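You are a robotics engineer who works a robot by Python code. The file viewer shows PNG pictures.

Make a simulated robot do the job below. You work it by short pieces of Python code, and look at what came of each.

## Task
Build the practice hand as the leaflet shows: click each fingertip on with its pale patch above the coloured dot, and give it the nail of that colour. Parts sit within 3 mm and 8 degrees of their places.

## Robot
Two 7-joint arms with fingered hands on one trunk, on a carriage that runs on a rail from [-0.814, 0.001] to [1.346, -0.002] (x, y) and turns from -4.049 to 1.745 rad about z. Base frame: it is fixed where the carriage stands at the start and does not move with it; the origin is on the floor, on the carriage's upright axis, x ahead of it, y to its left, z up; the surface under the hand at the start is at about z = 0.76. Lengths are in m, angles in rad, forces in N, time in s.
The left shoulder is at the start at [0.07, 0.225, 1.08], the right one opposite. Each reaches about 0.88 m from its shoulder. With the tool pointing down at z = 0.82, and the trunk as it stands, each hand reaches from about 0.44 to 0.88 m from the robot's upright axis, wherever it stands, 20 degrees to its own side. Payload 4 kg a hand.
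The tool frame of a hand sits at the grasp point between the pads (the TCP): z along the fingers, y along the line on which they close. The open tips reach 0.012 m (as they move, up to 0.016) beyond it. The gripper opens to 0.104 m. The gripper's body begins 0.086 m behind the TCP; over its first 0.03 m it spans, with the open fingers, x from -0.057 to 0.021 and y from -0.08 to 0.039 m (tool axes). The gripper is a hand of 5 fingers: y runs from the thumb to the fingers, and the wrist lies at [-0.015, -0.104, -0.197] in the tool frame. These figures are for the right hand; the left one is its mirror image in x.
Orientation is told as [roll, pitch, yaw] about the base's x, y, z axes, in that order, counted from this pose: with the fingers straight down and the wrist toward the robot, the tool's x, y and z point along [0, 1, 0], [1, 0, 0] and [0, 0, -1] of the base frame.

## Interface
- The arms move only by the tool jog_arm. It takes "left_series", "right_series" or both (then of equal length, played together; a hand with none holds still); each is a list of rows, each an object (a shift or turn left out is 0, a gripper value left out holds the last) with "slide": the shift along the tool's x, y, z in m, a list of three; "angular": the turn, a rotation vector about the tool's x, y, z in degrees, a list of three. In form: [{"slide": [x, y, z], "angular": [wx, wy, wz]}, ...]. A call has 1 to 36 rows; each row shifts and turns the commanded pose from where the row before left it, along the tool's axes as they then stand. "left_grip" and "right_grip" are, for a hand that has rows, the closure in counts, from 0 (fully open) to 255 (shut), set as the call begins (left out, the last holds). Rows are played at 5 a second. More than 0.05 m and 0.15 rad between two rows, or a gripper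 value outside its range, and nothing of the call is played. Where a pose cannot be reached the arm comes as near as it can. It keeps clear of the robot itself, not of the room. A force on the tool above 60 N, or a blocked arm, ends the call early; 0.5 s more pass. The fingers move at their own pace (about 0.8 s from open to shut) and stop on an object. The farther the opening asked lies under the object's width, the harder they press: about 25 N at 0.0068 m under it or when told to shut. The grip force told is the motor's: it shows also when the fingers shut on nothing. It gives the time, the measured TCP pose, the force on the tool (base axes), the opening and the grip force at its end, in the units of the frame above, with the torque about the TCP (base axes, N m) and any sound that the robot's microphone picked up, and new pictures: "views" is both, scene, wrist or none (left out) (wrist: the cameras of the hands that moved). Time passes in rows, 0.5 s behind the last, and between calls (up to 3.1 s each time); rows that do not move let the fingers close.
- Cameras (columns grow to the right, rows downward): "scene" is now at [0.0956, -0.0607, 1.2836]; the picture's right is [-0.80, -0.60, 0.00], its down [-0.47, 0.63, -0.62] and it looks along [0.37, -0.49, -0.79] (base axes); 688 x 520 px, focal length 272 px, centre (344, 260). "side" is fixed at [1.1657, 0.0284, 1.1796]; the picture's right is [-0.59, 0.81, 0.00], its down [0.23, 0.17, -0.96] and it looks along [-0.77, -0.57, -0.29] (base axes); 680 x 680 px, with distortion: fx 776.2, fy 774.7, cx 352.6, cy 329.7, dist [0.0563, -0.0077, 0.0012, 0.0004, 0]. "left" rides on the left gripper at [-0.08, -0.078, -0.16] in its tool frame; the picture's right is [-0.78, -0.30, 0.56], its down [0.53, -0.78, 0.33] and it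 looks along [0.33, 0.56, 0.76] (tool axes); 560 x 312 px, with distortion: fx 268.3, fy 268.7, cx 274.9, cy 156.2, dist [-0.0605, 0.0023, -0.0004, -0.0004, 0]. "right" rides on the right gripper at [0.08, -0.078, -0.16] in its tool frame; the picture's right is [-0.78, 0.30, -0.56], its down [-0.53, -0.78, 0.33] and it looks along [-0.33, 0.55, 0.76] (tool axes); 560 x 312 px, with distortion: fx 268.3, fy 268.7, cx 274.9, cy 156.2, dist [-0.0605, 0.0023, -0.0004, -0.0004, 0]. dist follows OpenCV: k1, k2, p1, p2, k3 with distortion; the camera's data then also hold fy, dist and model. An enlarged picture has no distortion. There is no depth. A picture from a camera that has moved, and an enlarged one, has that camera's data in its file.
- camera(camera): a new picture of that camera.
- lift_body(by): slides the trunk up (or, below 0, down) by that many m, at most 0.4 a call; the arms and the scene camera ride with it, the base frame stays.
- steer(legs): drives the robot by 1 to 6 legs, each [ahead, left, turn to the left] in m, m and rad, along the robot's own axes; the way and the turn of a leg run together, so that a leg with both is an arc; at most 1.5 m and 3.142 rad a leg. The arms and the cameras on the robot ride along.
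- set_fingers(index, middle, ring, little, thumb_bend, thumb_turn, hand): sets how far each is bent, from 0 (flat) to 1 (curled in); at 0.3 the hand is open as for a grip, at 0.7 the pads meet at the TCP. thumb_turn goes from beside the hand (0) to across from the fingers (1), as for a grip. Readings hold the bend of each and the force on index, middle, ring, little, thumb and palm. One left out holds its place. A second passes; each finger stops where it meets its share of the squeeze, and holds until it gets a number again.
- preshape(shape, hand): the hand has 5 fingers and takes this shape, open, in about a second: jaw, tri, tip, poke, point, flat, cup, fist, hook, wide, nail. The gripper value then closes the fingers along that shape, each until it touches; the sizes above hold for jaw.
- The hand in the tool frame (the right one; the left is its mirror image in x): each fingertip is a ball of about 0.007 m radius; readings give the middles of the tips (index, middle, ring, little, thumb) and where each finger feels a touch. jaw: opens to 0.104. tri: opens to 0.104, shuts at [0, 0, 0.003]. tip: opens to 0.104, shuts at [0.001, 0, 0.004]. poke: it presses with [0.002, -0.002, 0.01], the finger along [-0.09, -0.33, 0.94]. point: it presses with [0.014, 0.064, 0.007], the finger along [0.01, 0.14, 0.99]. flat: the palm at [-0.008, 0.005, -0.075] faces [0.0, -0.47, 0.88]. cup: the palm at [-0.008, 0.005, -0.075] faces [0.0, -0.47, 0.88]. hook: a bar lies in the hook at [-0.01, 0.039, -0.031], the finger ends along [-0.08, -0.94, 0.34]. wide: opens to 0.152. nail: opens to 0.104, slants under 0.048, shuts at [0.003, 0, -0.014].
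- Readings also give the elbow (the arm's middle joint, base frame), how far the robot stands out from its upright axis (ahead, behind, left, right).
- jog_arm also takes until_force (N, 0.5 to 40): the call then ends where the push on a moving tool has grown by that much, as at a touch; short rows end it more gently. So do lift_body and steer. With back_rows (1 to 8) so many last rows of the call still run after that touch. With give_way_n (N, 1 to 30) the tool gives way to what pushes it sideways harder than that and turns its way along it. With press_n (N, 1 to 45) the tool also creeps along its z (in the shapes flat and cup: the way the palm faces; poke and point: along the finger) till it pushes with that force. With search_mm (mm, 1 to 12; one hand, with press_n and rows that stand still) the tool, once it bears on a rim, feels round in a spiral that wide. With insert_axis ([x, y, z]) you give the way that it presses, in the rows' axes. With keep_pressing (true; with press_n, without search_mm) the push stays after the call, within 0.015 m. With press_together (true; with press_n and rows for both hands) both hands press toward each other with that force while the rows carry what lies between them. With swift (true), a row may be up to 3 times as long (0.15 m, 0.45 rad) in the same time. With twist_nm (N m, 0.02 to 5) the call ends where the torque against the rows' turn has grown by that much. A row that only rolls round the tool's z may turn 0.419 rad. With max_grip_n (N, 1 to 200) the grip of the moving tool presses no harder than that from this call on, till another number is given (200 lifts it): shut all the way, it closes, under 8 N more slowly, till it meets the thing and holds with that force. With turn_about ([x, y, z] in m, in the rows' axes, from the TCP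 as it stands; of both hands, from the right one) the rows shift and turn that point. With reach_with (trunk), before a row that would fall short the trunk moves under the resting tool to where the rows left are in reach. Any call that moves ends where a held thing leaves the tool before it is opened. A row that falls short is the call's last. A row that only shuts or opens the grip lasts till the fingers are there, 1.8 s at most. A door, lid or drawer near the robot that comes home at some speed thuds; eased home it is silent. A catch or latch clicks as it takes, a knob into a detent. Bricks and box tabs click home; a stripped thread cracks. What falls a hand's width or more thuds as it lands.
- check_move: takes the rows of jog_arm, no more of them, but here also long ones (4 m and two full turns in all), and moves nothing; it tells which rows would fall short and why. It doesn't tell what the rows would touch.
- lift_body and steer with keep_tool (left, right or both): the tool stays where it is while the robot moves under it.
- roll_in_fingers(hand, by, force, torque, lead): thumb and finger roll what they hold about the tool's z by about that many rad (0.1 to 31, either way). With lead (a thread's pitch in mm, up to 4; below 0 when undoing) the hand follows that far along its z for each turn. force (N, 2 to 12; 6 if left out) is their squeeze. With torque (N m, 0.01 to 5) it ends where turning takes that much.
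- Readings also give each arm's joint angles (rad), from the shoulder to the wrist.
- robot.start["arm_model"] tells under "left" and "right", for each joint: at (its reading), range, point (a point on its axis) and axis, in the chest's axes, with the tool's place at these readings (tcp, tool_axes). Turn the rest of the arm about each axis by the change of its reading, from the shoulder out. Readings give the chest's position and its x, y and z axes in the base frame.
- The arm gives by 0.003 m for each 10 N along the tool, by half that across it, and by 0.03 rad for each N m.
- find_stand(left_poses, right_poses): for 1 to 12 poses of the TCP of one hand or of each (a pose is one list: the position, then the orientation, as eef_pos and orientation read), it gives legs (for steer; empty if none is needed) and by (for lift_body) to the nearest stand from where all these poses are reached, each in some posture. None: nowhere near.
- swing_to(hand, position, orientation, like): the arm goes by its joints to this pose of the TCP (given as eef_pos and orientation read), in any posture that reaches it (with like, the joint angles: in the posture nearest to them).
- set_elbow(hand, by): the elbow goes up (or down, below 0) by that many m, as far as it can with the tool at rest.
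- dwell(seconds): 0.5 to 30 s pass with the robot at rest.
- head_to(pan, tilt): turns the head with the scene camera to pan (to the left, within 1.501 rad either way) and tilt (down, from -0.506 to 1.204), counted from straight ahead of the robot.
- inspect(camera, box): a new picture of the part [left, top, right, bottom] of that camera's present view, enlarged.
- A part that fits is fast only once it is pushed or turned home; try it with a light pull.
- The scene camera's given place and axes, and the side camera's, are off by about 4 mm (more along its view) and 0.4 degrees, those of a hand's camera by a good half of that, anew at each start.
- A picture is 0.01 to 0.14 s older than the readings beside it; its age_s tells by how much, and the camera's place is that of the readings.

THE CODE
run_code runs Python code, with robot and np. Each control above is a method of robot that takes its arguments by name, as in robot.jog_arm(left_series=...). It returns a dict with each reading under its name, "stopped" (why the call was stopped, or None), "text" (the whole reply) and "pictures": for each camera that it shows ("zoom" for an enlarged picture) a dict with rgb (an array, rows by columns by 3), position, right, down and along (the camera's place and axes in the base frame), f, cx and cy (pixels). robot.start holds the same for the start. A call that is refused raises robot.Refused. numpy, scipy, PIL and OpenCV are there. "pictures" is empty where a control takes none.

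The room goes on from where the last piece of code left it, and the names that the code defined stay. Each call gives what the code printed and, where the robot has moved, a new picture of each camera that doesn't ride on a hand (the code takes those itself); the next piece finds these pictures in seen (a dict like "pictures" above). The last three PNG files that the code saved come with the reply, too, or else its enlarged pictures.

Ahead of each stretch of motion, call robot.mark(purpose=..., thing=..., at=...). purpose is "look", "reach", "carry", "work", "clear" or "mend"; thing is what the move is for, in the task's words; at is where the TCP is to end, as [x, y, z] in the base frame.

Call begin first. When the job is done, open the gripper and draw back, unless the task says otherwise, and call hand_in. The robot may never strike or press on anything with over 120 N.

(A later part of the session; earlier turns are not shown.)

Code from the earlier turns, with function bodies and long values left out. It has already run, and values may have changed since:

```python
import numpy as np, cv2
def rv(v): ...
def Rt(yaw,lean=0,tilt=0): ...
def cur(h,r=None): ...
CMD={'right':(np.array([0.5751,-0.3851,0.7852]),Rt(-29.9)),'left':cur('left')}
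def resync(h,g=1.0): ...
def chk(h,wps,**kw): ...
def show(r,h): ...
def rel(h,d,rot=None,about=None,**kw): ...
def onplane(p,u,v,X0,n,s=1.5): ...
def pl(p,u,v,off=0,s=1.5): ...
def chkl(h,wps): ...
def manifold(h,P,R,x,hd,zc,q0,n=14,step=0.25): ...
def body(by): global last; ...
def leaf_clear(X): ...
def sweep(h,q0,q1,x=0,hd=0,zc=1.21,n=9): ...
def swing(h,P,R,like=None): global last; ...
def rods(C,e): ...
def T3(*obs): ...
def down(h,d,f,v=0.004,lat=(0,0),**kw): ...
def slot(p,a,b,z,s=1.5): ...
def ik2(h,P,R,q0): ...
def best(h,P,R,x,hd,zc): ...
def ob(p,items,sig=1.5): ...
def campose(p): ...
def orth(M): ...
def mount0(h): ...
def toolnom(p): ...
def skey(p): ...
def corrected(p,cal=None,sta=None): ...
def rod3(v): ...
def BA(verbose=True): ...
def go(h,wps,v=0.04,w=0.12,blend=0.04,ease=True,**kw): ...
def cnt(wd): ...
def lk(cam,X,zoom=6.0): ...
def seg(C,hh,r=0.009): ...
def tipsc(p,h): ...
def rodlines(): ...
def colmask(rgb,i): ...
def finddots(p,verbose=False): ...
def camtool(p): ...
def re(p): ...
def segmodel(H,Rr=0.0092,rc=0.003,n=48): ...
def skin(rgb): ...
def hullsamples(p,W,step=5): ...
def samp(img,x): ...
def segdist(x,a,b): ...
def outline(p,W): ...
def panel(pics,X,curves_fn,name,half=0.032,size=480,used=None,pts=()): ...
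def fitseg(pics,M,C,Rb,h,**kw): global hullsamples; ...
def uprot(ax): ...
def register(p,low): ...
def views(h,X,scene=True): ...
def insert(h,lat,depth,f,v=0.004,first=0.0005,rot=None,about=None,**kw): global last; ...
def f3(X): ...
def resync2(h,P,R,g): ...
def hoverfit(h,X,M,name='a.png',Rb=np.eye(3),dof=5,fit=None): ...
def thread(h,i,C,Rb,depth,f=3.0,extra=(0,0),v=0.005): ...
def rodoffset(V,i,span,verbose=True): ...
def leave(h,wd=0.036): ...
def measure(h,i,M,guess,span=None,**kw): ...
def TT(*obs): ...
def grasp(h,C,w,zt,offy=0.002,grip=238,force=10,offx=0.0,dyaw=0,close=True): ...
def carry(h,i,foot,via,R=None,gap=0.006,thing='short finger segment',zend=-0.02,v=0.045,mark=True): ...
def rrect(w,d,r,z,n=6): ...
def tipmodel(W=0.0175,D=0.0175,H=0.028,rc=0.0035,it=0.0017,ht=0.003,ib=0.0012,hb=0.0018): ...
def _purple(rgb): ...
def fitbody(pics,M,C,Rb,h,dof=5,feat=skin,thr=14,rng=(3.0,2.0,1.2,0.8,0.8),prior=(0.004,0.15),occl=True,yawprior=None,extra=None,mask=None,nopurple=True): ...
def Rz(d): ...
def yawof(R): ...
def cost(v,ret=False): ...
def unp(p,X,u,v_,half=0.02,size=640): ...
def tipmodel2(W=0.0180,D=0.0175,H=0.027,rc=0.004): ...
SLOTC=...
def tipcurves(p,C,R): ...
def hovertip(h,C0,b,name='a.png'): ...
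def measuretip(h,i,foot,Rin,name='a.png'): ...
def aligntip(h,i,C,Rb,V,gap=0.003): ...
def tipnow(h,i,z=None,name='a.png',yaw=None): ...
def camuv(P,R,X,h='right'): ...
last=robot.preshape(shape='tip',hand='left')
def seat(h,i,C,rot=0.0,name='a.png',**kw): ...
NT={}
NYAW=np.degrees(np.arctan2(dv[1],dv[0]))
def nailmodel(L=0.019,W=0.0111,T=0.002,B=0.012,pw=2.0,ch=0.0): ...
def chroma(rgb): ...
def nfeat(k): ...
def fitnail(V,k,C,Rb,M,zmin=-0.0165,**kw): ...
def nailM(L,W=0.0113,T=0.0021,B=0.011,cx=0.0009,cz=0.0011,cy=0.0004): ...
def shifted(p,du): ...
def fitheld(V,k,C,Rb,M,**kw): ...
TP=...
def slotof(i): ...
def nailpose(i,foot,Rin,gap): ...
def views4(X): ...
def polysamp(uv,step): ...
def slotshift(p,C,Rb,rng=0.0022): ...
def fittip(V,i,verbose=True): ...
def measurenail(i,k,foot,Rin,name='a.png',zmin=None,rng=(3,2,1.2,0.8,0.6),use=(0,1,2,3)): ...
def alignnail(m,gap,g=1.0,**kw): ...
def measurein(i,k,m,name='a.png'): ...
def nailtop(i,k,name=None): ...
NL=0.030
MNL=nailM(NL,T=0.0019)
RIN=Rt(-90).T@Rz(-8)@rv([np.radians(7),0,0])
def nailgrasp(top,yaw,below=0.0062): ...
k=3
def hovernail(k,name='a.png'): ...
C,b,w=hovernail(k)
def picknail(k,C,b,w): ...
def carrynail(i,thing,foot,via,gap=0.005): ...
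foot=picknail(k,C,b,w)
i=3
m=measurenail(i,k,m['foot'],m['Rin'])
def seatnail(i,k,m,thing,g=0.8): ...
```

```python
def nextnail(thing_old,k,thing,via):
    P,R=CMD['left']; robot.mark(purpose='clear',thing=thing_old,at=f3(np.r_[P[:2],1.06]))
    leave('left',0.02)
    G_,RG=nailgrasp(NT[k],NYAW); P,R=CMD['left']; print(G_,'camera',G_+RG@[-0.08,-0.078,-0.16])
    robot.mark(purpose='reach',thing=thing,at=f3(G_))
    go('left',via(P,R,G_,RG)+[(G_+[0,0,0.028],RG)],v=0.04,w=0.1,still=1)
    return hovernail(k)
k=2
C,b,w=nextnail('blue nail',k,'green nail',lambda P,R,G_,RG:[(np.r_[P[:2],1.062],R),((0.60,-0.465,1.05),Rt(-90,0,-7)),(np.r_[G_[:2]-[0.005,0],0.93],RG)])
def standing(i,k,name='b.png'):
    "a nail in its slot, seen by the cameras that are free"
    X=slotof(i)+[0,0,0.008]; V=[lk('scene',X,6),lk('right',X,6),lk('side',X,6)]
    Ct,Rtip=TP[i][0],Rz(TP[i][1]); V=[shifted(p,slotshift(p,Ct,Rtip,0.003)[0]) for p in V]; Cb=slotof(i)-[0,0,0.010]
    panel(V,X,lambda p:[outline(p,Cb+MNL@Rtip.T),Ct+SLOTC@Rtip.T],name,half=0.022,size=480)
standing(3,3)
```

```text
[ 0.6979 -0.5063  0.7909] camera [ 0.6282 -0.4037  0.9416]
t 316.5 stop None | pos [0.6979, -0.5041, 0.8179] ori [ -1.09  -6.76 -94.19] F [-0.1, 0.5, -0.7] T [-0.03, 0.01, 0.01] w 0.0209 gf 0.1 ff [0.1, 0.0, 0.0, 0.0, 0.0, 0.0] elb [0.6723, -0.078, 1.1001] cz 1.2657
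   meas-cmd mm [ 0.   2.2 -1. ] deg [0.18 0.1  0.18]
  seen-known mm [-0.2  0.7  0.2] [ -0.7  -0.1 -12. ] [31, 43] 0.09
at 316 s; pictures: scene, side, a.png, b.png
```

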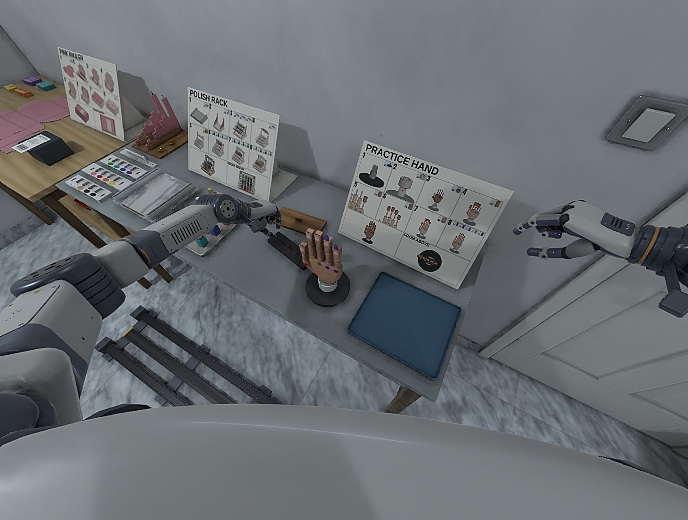

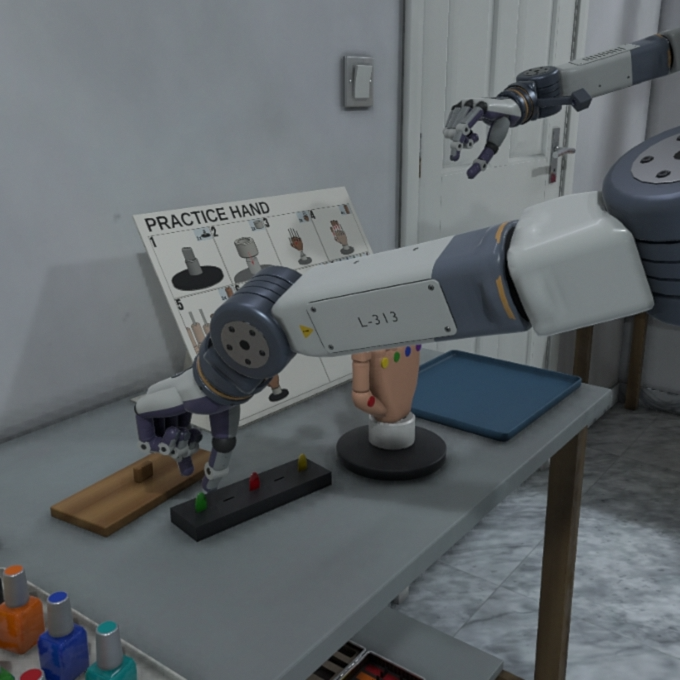

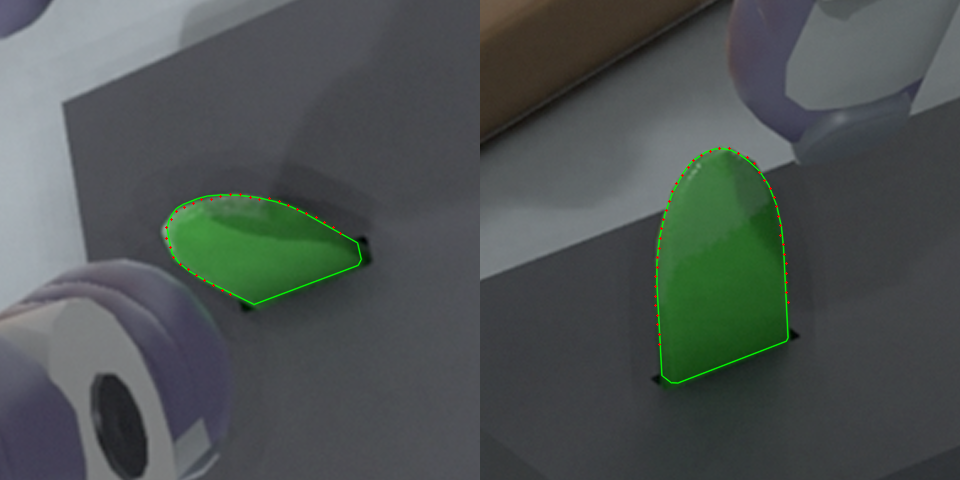

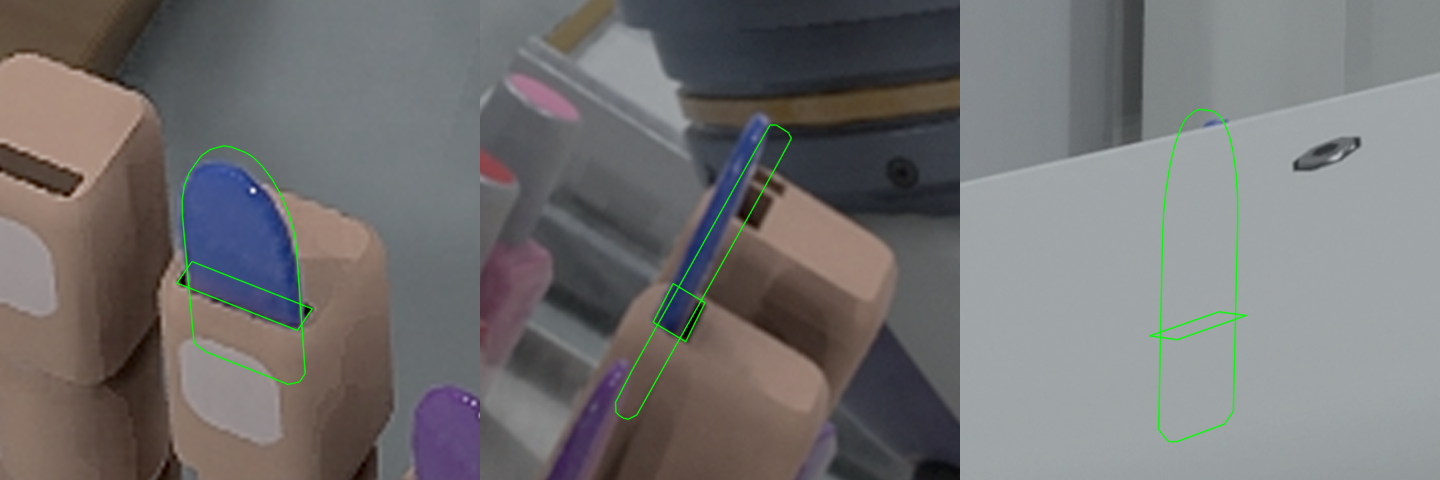

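```python
foot=picknail(k,C,b,w); print(np.round(foot*1000,1))
i=2; foot=foot*[0.5,1,1]+[0,0,-0.001]
carrynail(i,'green nail',foot,lambda P,R,T_,R_:[(np.r_[P[:2]-[0.01,0],0.94],R),((0.60,-0.46,1.065),Rt(-88,0,-7)),(np.r_[T_[:2]+[0.006,0],1.06],R_)])
m=measurenail(i,k,foot,RIN,rng=(4,3,2,1.2,0.8,0.6))
```

```text
t 319.2 stop None | pos [0.6976, -0.5059, 0.7929] ori [ -0.86  -6.99 -94.08] F [0.23, 0.39, 0.06] T [0.02, 0.0, 0.03] w 0.0015 gf 8.0 ff [6.3, 0.1, 0.0, 0.0, 6.7, 0.0] elb [0.6648, -0.0871, 1.0891] cz 1.2657
   meas-cmd mm [0.  0.3 1.4] deg [-0.   -0.09 -0.06]
  touch [[-0.0009, 0.0012, 0.0034], None, None, None, [-0.0017, -0.0012, 0.0028]] [-0.0018, 0.0057, 0.0035] [-0.0003, -0.0059, 0.0015]
[-0.8 -5.5 28.4]
t 323.9 stop None | pos [0.4685, -0.4307, 1.0317] ori [ -0.92  -6.76 -79.7 ] F [0.2, 0.4, -0.2] T [0.0, -0.03, -0.02] w 0.0004 gf 8.4 ff [6.7, 0.0, 0.1, 0.1, 6.5, 0.1] elb [0.6977, -0.0882, 1.16] cz 1.2643
   meas-cmd mm [-2.9  0.7  0.9] deg [ 0.18 -0.03 -0.25]
  reg left [1, 2] [ 0.1 -0.8 -0.1 -0.4  0.1  0.1] res 0.24
  reg scene [0, 1, 2, 3, 4] [ 0.2  0.3 -0.3  0.4 -1.1 -1.4] res 0.19
  tip rot [ 0.1 -0.2  4.2] [49, 34, 44, 51] shifts mm [[0.9, -1.0], [-0.2, 0.1], [0.6, -0.2], [1.3, 0.2]]
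  nail foot - slot mm [-2.4  -1.84  7.21] rot [ 0.3  0.8 -1.8] [22, 36, 26, 41] 0.06 sd [ 0.2  0.1  0.2  9.5 23.6 10.1] in tool [-0.4 -4.  25.9] [ -0.4  11.  171.8]
at 324 s; pictures: scene, side, a.png
```

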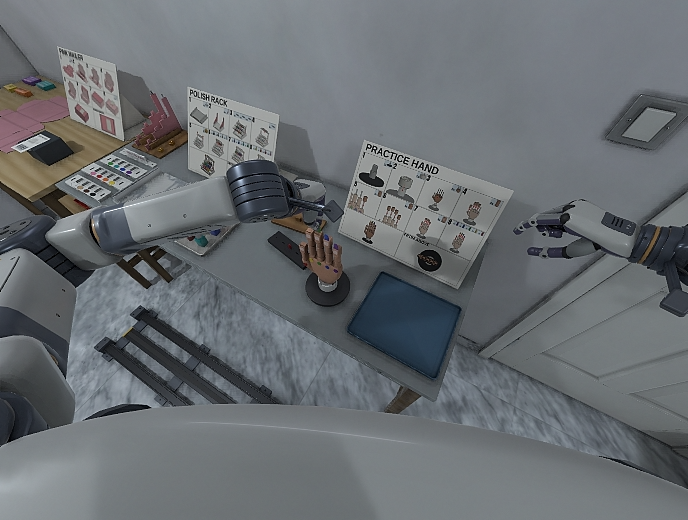

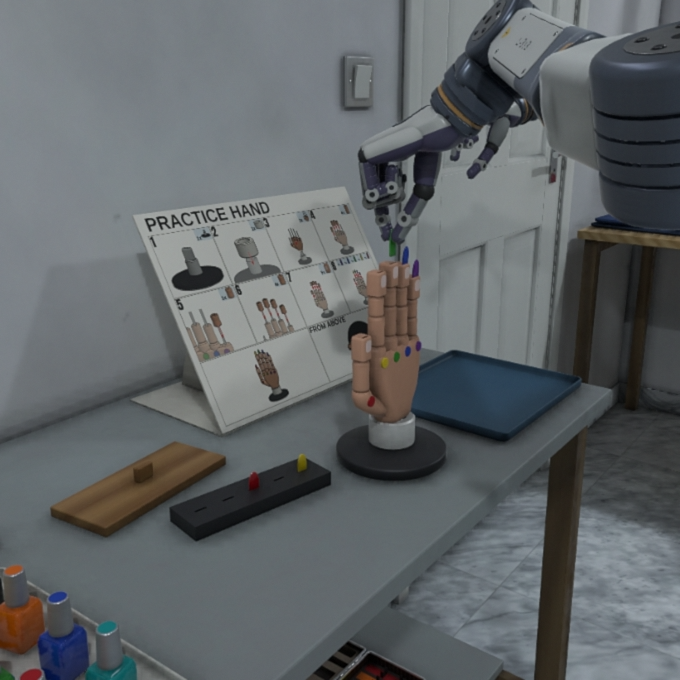

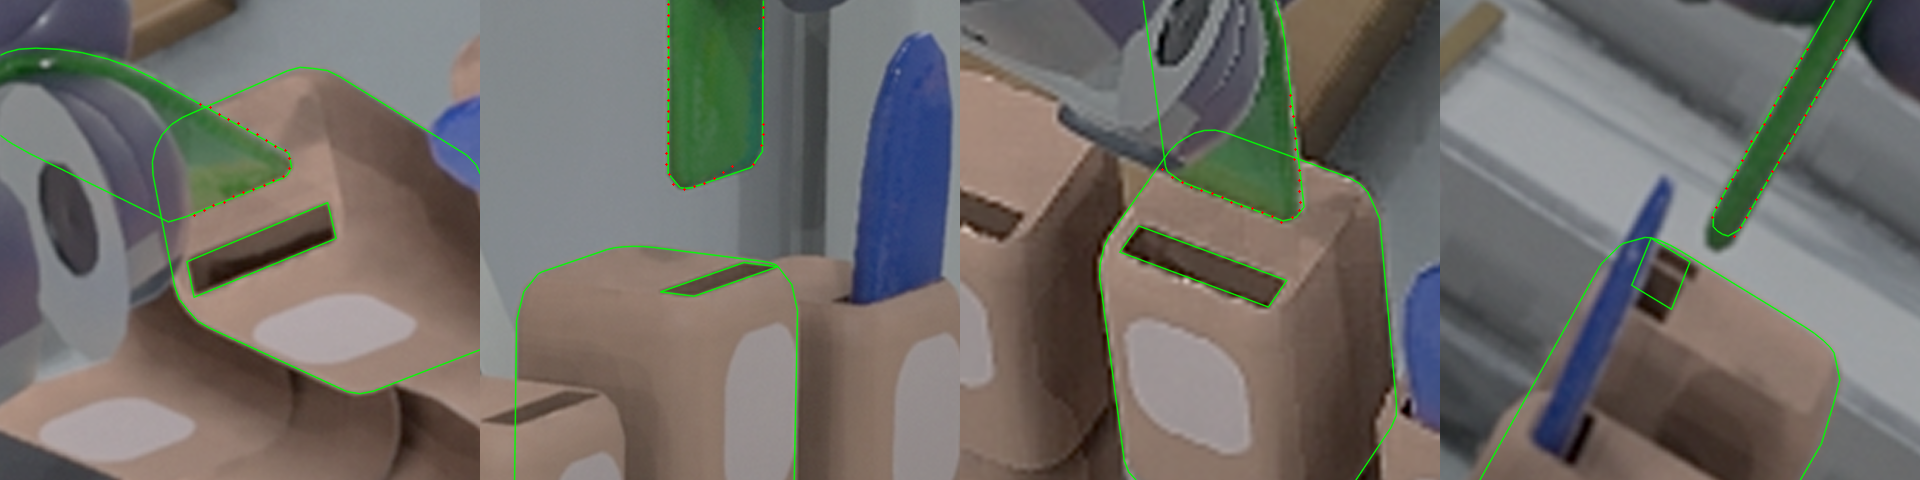

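```python
TP[2]=(TP[2][0],3.8)
alignnail(m,0.002)
m=measurenail(i,k,m['foot'],m['Rin'])
```

```text
t 324.5 stop None | pos [0.4717, -0.4289, 1.0262] ori [ -0.34  -7.16 -77.92] F [0.4, 0.1, -0.6] T [-0.05, -0.02, 0.03] w 0.0004 gf 7.8 ff [6.5, 0.0, 0.1, 0.1, 6.7, 0.1] elb [0.6947, -0.0888, 1.1542] cz 1.2643
   meas-cmd mm [0.2 0.8 0.1] deg [ 0.05  0.23 -0.04]
  reg left [1, 2, 4] [ 0.6 -0.8 -0.4 -0.3 -0.2 -0.7] res 0.42
  reg scene [0, 1, 2, 3, 4] [ 0.2  0.3 -0.2  0.4 -1.  -1.5] res 0.16
  tip rot [0.  0.1 3.7] [50, 29, 45, 48] shifts mm [[0.7, -0.6], [-0.3, 0.1], [0.5, -0.2], [1.4, 0.2]]
  nail foot - slot mm [1.31 0.65 2.07] rot [-0.3 -1.4  0.3] [15, 42, 24, 44] 0.13 sd [ 0.3  0.1  0.2 10.  28.3 13.6] in tool [-0.7 -3.9 25. ] [  1.6  10.2 171.5]
at 325 s; pictures: scene, side, a.png
```

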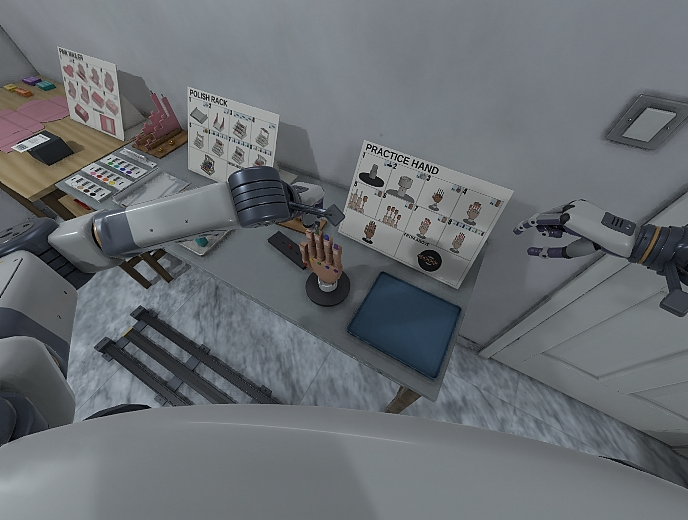

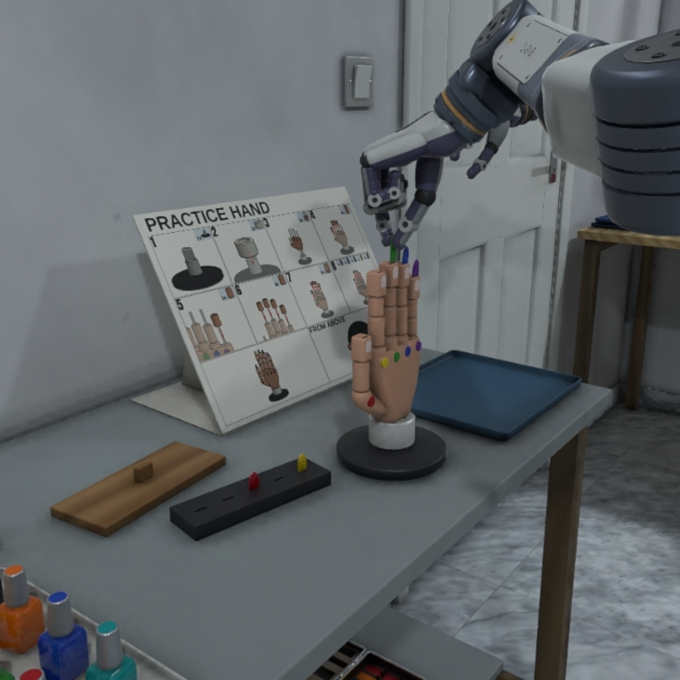

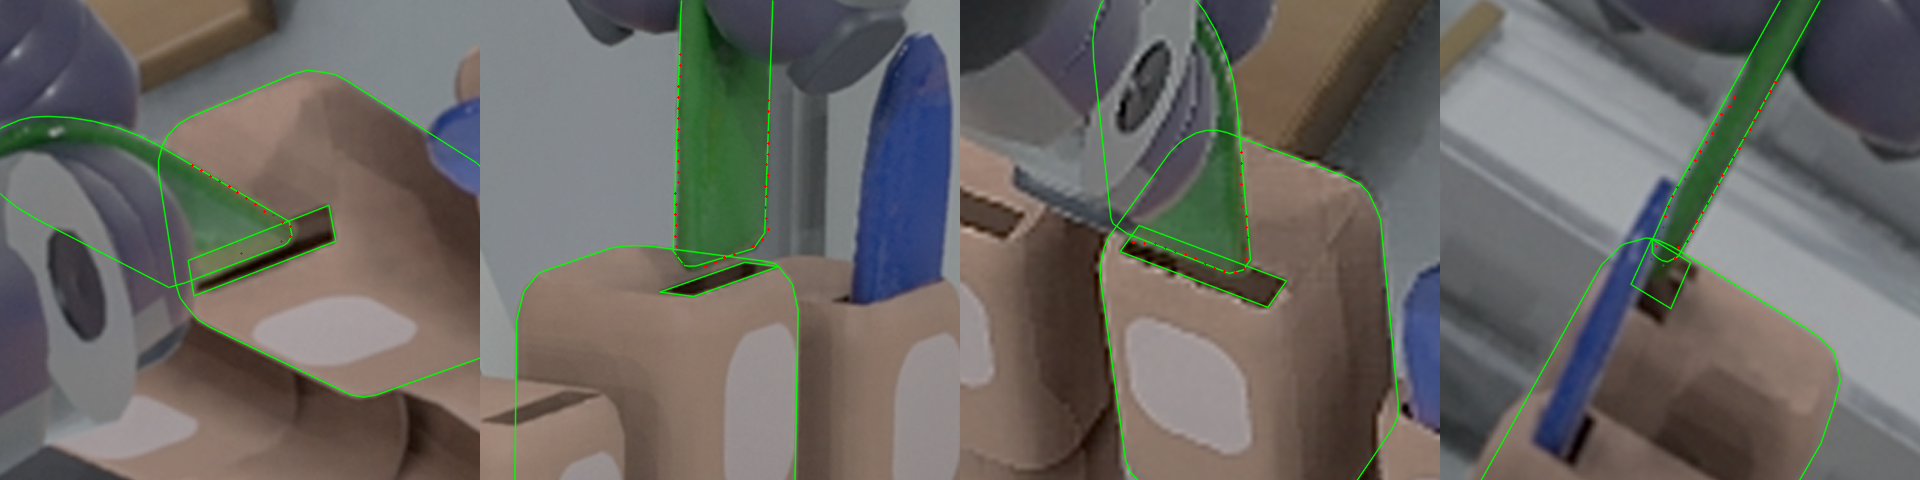

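```python
def seatnail(i,k,m,thing,g=0.85,extra=0.0025):
    d=(m['S']-m['C'])*g
    robot.mark(purpose='work',thing=thing,at=f3(m['tool'][0]-[0,0,m['e'][2]+0.010]))
    insert('left',d[:2],m['e'][2]+0.010+extra,4,v=0.0016,first=0.0003)
    measurein(i,k,m)
seatnail(i,k,m,'green nail')
```

```text
t 327.0 stop None | pos [0.4711, -0.43, 1.0134] ori [ -0.29  -7.28 -77.98] F [-0.8, 0.0, 2.0] T [-0.01, 0.04, 0.01] w 0.0004 gf 8.0 ff [7.2, 0.0, 0.0, 0.0, 7.3, 0.0] elb [0.6959, -0.0863, 1.1487] cz 1.2644
   went down 12.8 mm of 14.6
  reg left [1, 2, 4] [ 1.1 -0.5 -0.9 -0.3 -0.3 -1. ] res 0.37
  reg scene [0, 1, 2, 3, 4] [-0.   0.4 -0.1  0.5 -1.3 -1.8] res 0.25
  tip rot [-0.5  0.5  4. ] [23, 24, 32, 48] shifts mm [[0.7, -0.1], [-0.5, 0.3], [0.1, 0.1], [0.8, -0.3]]
  foot by arm - slot mm [  1.5  -0.  -10.9]
at 327 s; pictures: scene, side, a.png
```

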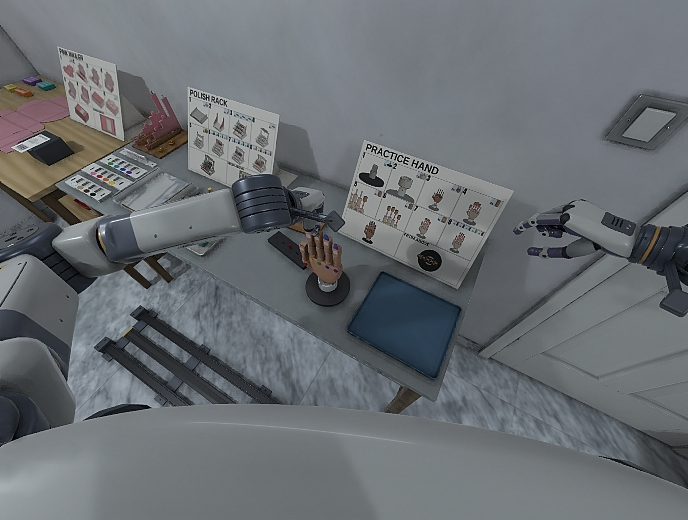

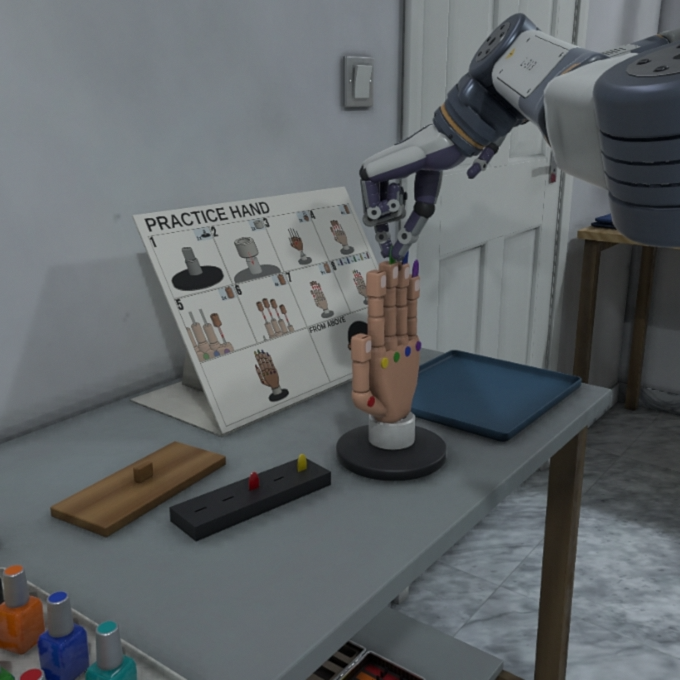

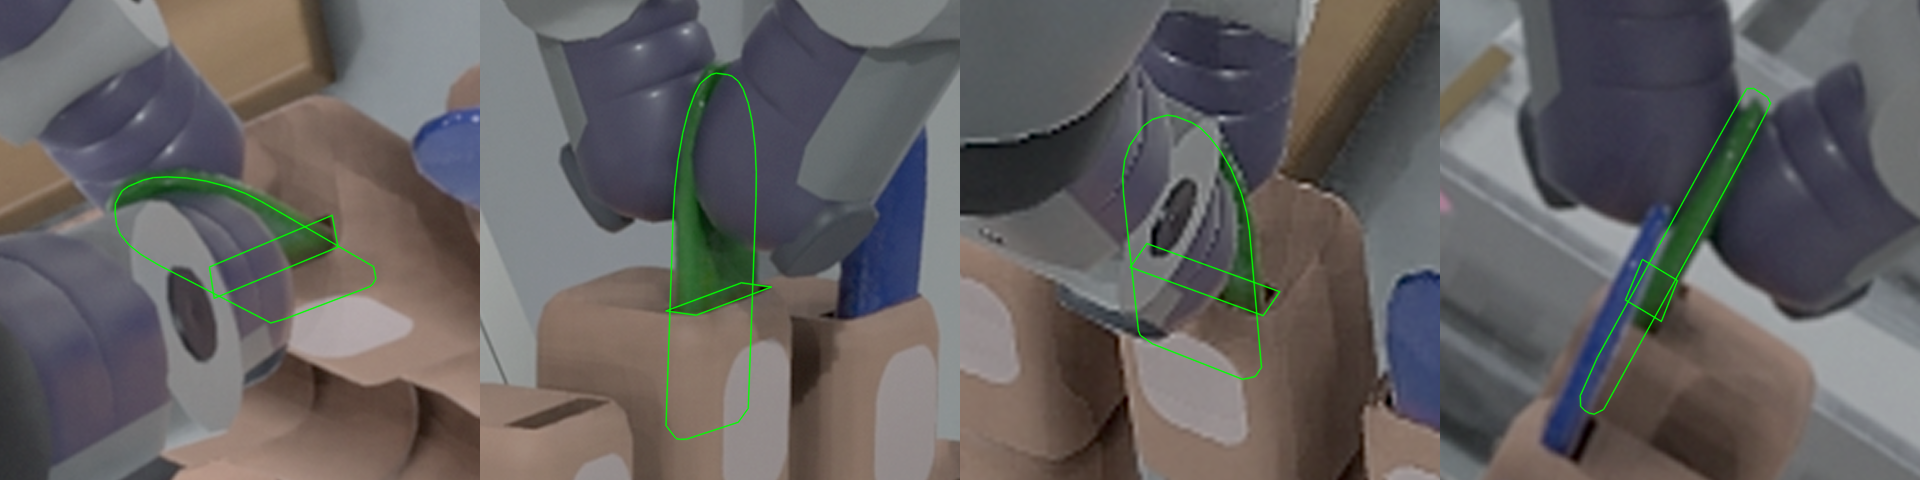

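```python
k=0
C,b,w=nextnail('green nail',k,'red nail',lambda P,R,G_,RG:[(np.r_[P[:2],1.065],R),((0.585,-0.46,1.05),Rt(-90,0,-7)),(np.r_[G_[:2],0.95],RG)])
standing(2,2)
```

```text
[ 0.6354 -0.4933  0.7909] camera [ 0.5658 -0.3908  0.9416]
t 331.6 stop None | pos [0.636, -0.4942, 0.8206] ori [ -1.15  -7.16 -94.02] F [-0.1, 0.0, 0.0] T [0.03, -0.02, -0.04] w 0.0225 gf 0.1 ff [0.0, 0.1, 0.0, 0.0, 0.0, 0.0] elb [0.6795, -0.0656, 1.1097] cz 1.267
   meas-cmd mm [ 0.6 -0.9  1.7] deg [-0.22  0.18  0.34]
  seen-known mm [-0.7 -0.1  0.3] [ -0.4  -0.3 -12.8] [24, 43] 0.12
at 332 s; pictures: scene, side, a.png, b.png
```

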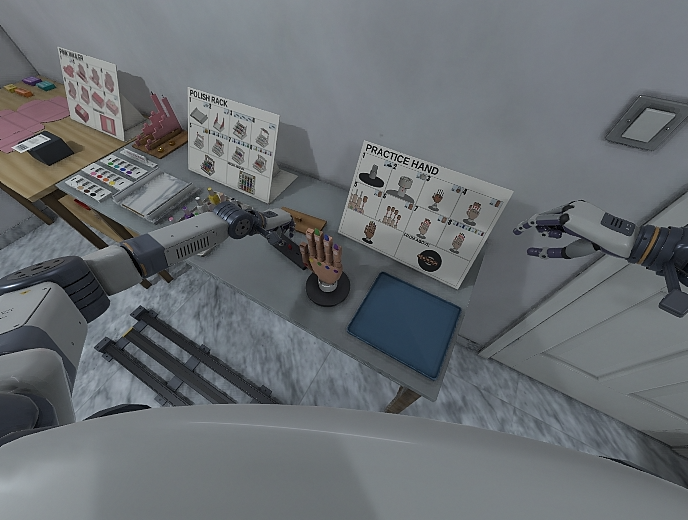

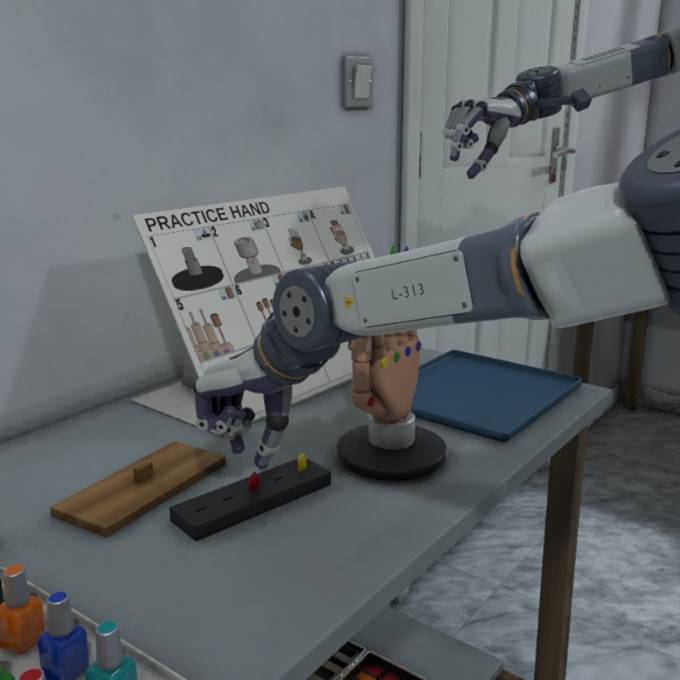

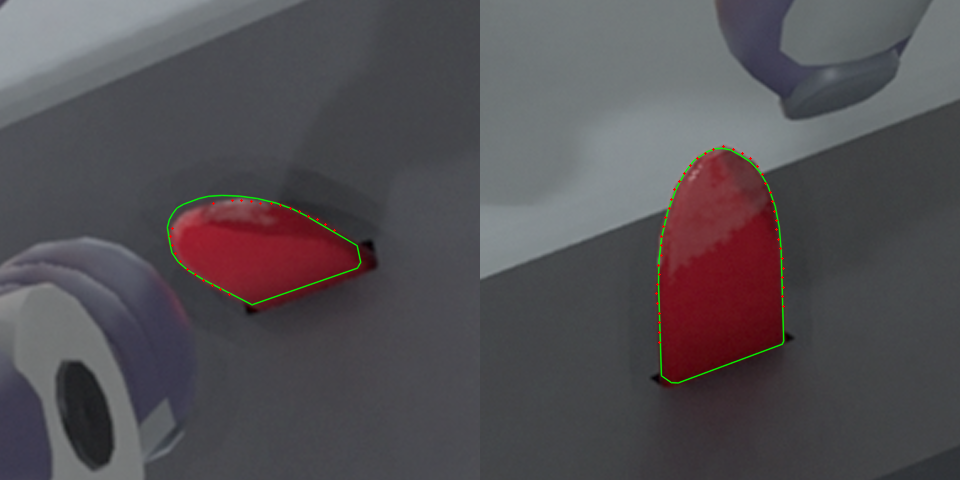

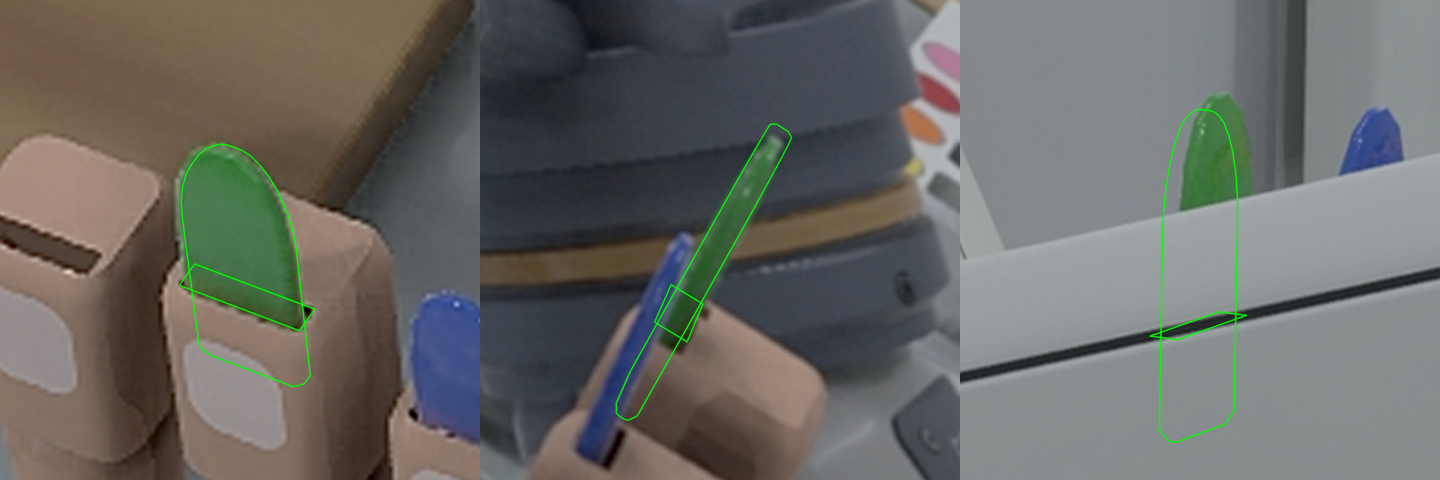

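```python
foot=picknail(k,C,b,w); print(np.round(foot*1000,1))
i=0; foot=np.array([-0.0007,-0.0048,foot[2]-0.0015])
carrynail(i,'red nail',foot,lambda P,R,T_,R_:[(np.r_[P[:2]-[0.005,0],0.93],R),((0.565,-0.445,0.995),Rt(-84,0,-7)),(np.r_[T_[:2]+[0.002,0],0.992],R_)])
m=measurenail(i,k,foot,RIN,rng=(4,3,2,1.2,0.8,0.6),use=(0,1,2))
```

```text
t 334.6 stop None | pos [0.6345, -0.4949, 0.7923] ori [ -0.74  -6.88 -94.82] F [0.07, 0.01, -0.07] T [-0.01, 0.01, -0.02] w 0.0002 gf 7.8 ff [4.1, 0.0, 0.0, 0.0, 4.1, 0.1] elb [0.6746, -0.0724, 1.0982] cz 1.267
   meas-cmd mm [ 0.  -1.5  1.6] deg [-0.04 -0.19  0.1 ]
  touch [[-0.0003, -0.0005, 0.0029], None, None, None, [-0.0005, -0.0031, 0.0036]] [-0.0019, 0.0042, 0.0039] [-0.0007, -0.0083, 0.0029]
[-0.8 -6.4 27.6]
t 338.2 stop None | pos [0.5216, -0.4288, 0.9582] ori [ -0.86  -7.05 -79.58] F [-0.3, -0.3, -0.2] T [-0.01, -0.03, -0.02] w 0.0 gf 7.8 ff [6.8, 0.0, 0.0, 0.0, 7.0, 0.0] elb [0.7038, -0.037, 1.1339] cz 1.2646
   meas-cmd mm [-1.7  1.2  0.2] deg [-0.09 -0.14 -0.13]
  reg left [1, 2, 3, 4] [ 0.9 -0.4 -0.1 -0.1 -0.4 -1. ] res 0.36
  reg scene [0, 1, 2, 3, 4] [ 0.3  0.3 -0.3  0.4 -1.1 -1.4] res 0.15
  tip rot [ 0.5 -0.2  3. ] [67, 52, 60] shifts mm [[0.3, -0.0], [-0.1, -0.1], [-0.0, -0.1]]
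  nail foot - slot mm [-1.08  0.56  5.3 ] rot [-1.4  0.4  0.5] [25, 46, 23] 0.08 sd [ 0.2  0.1  0.2  9.2 21.7 18.2] in tool [-1.1 -5.1 25.9] [  0.2   9.5 172.9]
at 338 s; pictures: scene, side, a.png
```

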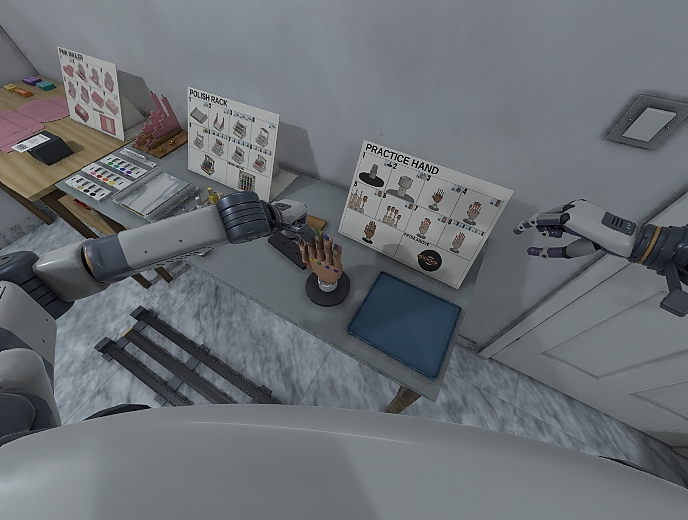

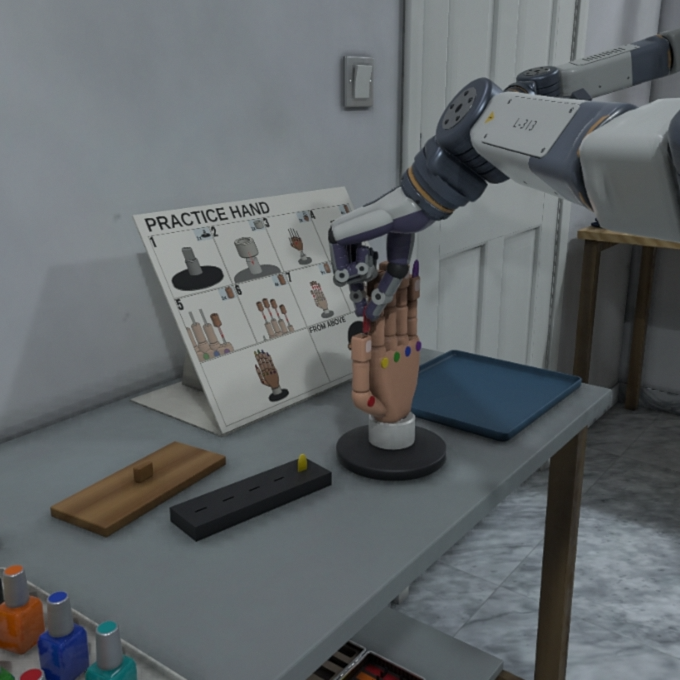

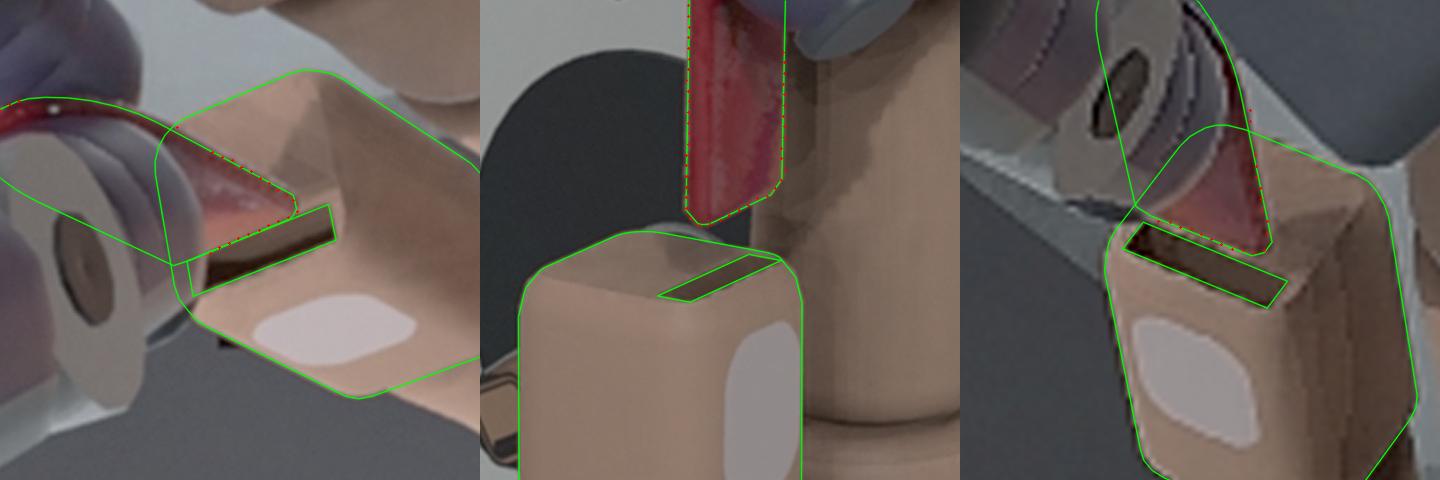

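```python
m2=dict(m); m2['S']=m['S']-np.array([0.0006,0,0])
alignnail(m2,0.002,g=0.7)
m=measurenail(i,k,m['foot'],m['Rin'],use=(0,1,2))
```

```text
t 338.7 stop None | pos [0.5224, -0.43, 0.9555] ori [ -0.57  -6.25 -79.7 ] F [-0.1, -0.3, -1.2] T [0.01, -0.01, -0.01] w 0.0 gf 7.5 ff [6.9, 0.0, 0.0, 0.0, 6.9, 0.1] elb [0.6987, -0.0424, 1.1295] cz 1.2646
   meas-cmd mm [-0.6  0.6  0.7] deg [-0.18  0.1   0.24]
  reg left [1, 2, 3, 4] [ 0.5 -0.1 -0.4 -0.  -0.4 -1.2] res 0.27
  reg scene [0, 1, 2, 3, 4] [ 0.1  0.4 -0.2  0.5 -1.1 -1.4] res 0.19
  tip rot [ 0.6 -0.4  2.8] [54, 52, 51] shifts mm [[0.1, -0.2], [-0.1, -0.2], [-0.0, 0.3]]
  nail foot - slot mm [-0.49  0.05  2.1 ] rot [-0.6  0.7  0.9] [23, 46, 22] 0.09 sd [ 0.2  0.1  0.2 10.3 21.9 17.8] in tool [-1.3 -5.1 26.2] [ -0.2   9.5 173.3]
at 339 s; pictures: scene, side, a.png
```

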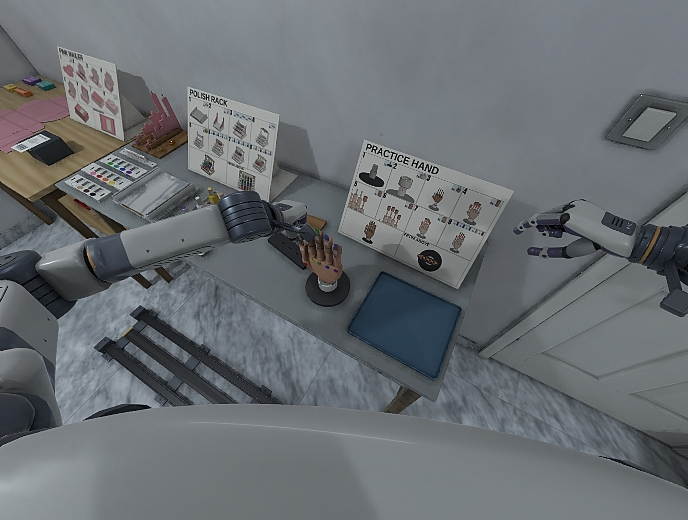

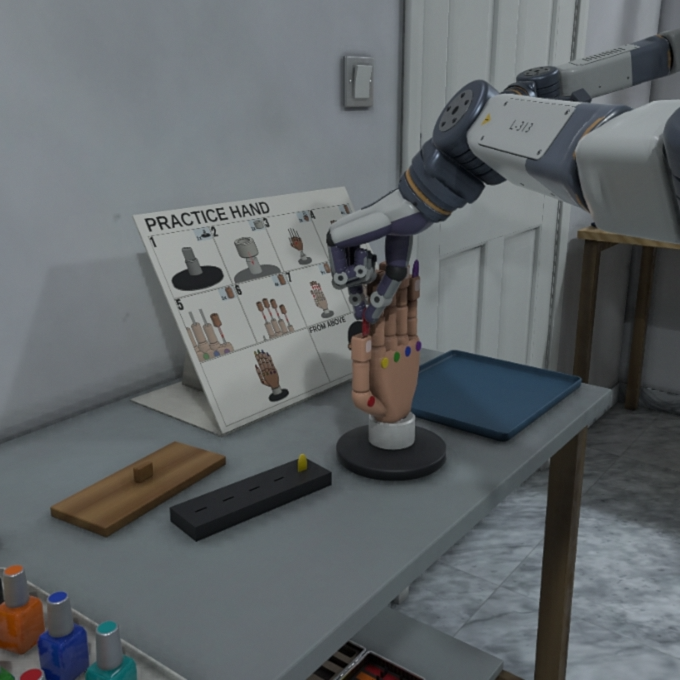

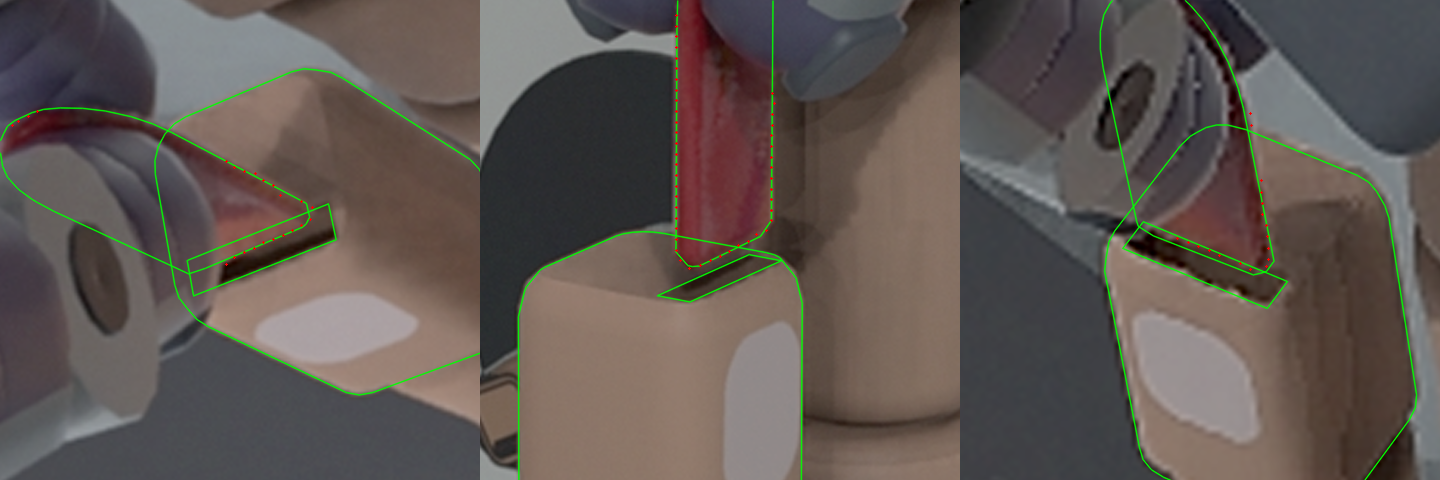

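```python
seatnail(i,k,m,'red nail',g=0.7,extra=0.0015)
print(nailtop(0,0))
```

```text
t 341.2 stop None | pos [0.5238, -0.4311, 0.9427] ori [ -0.46  -6.36 -79.64] F [0.6, -0.9, 1.7] T [0.02, 0.04, -0.01] w 0.0001 gf 8.0 ff [7.7, 0.0, 0.0, 0.0, 7.7, 0.1] elb [0.6982, -0.0406, 1.1285] cz 1.2646
   went down 12.8 mm of 13.6
  reg left [1, 2, 3, 4] [-0.1  0.9 -0.4  0.1 -0.5 -2.4] res 0.4
  reg scene [0, 1, 2, 3, 4] [-0.6  0.5  0.1  0.8 -1.4 -2.3] res 0.47
  tip rot [ 0.1 -0.   1.1] [38, 51, 29, 27] shifts mm [[0.1, 0.3], [-0.5, 0.6], [-0.7, 0.4], [2.4, -0.1]]
  foot by arm - slot mm [ -0.1  -0.4 -10.7]
  nail stands 20.6 mm proud
0.020599999999999948
at 341 s; pictures: scene, side, a.png
```

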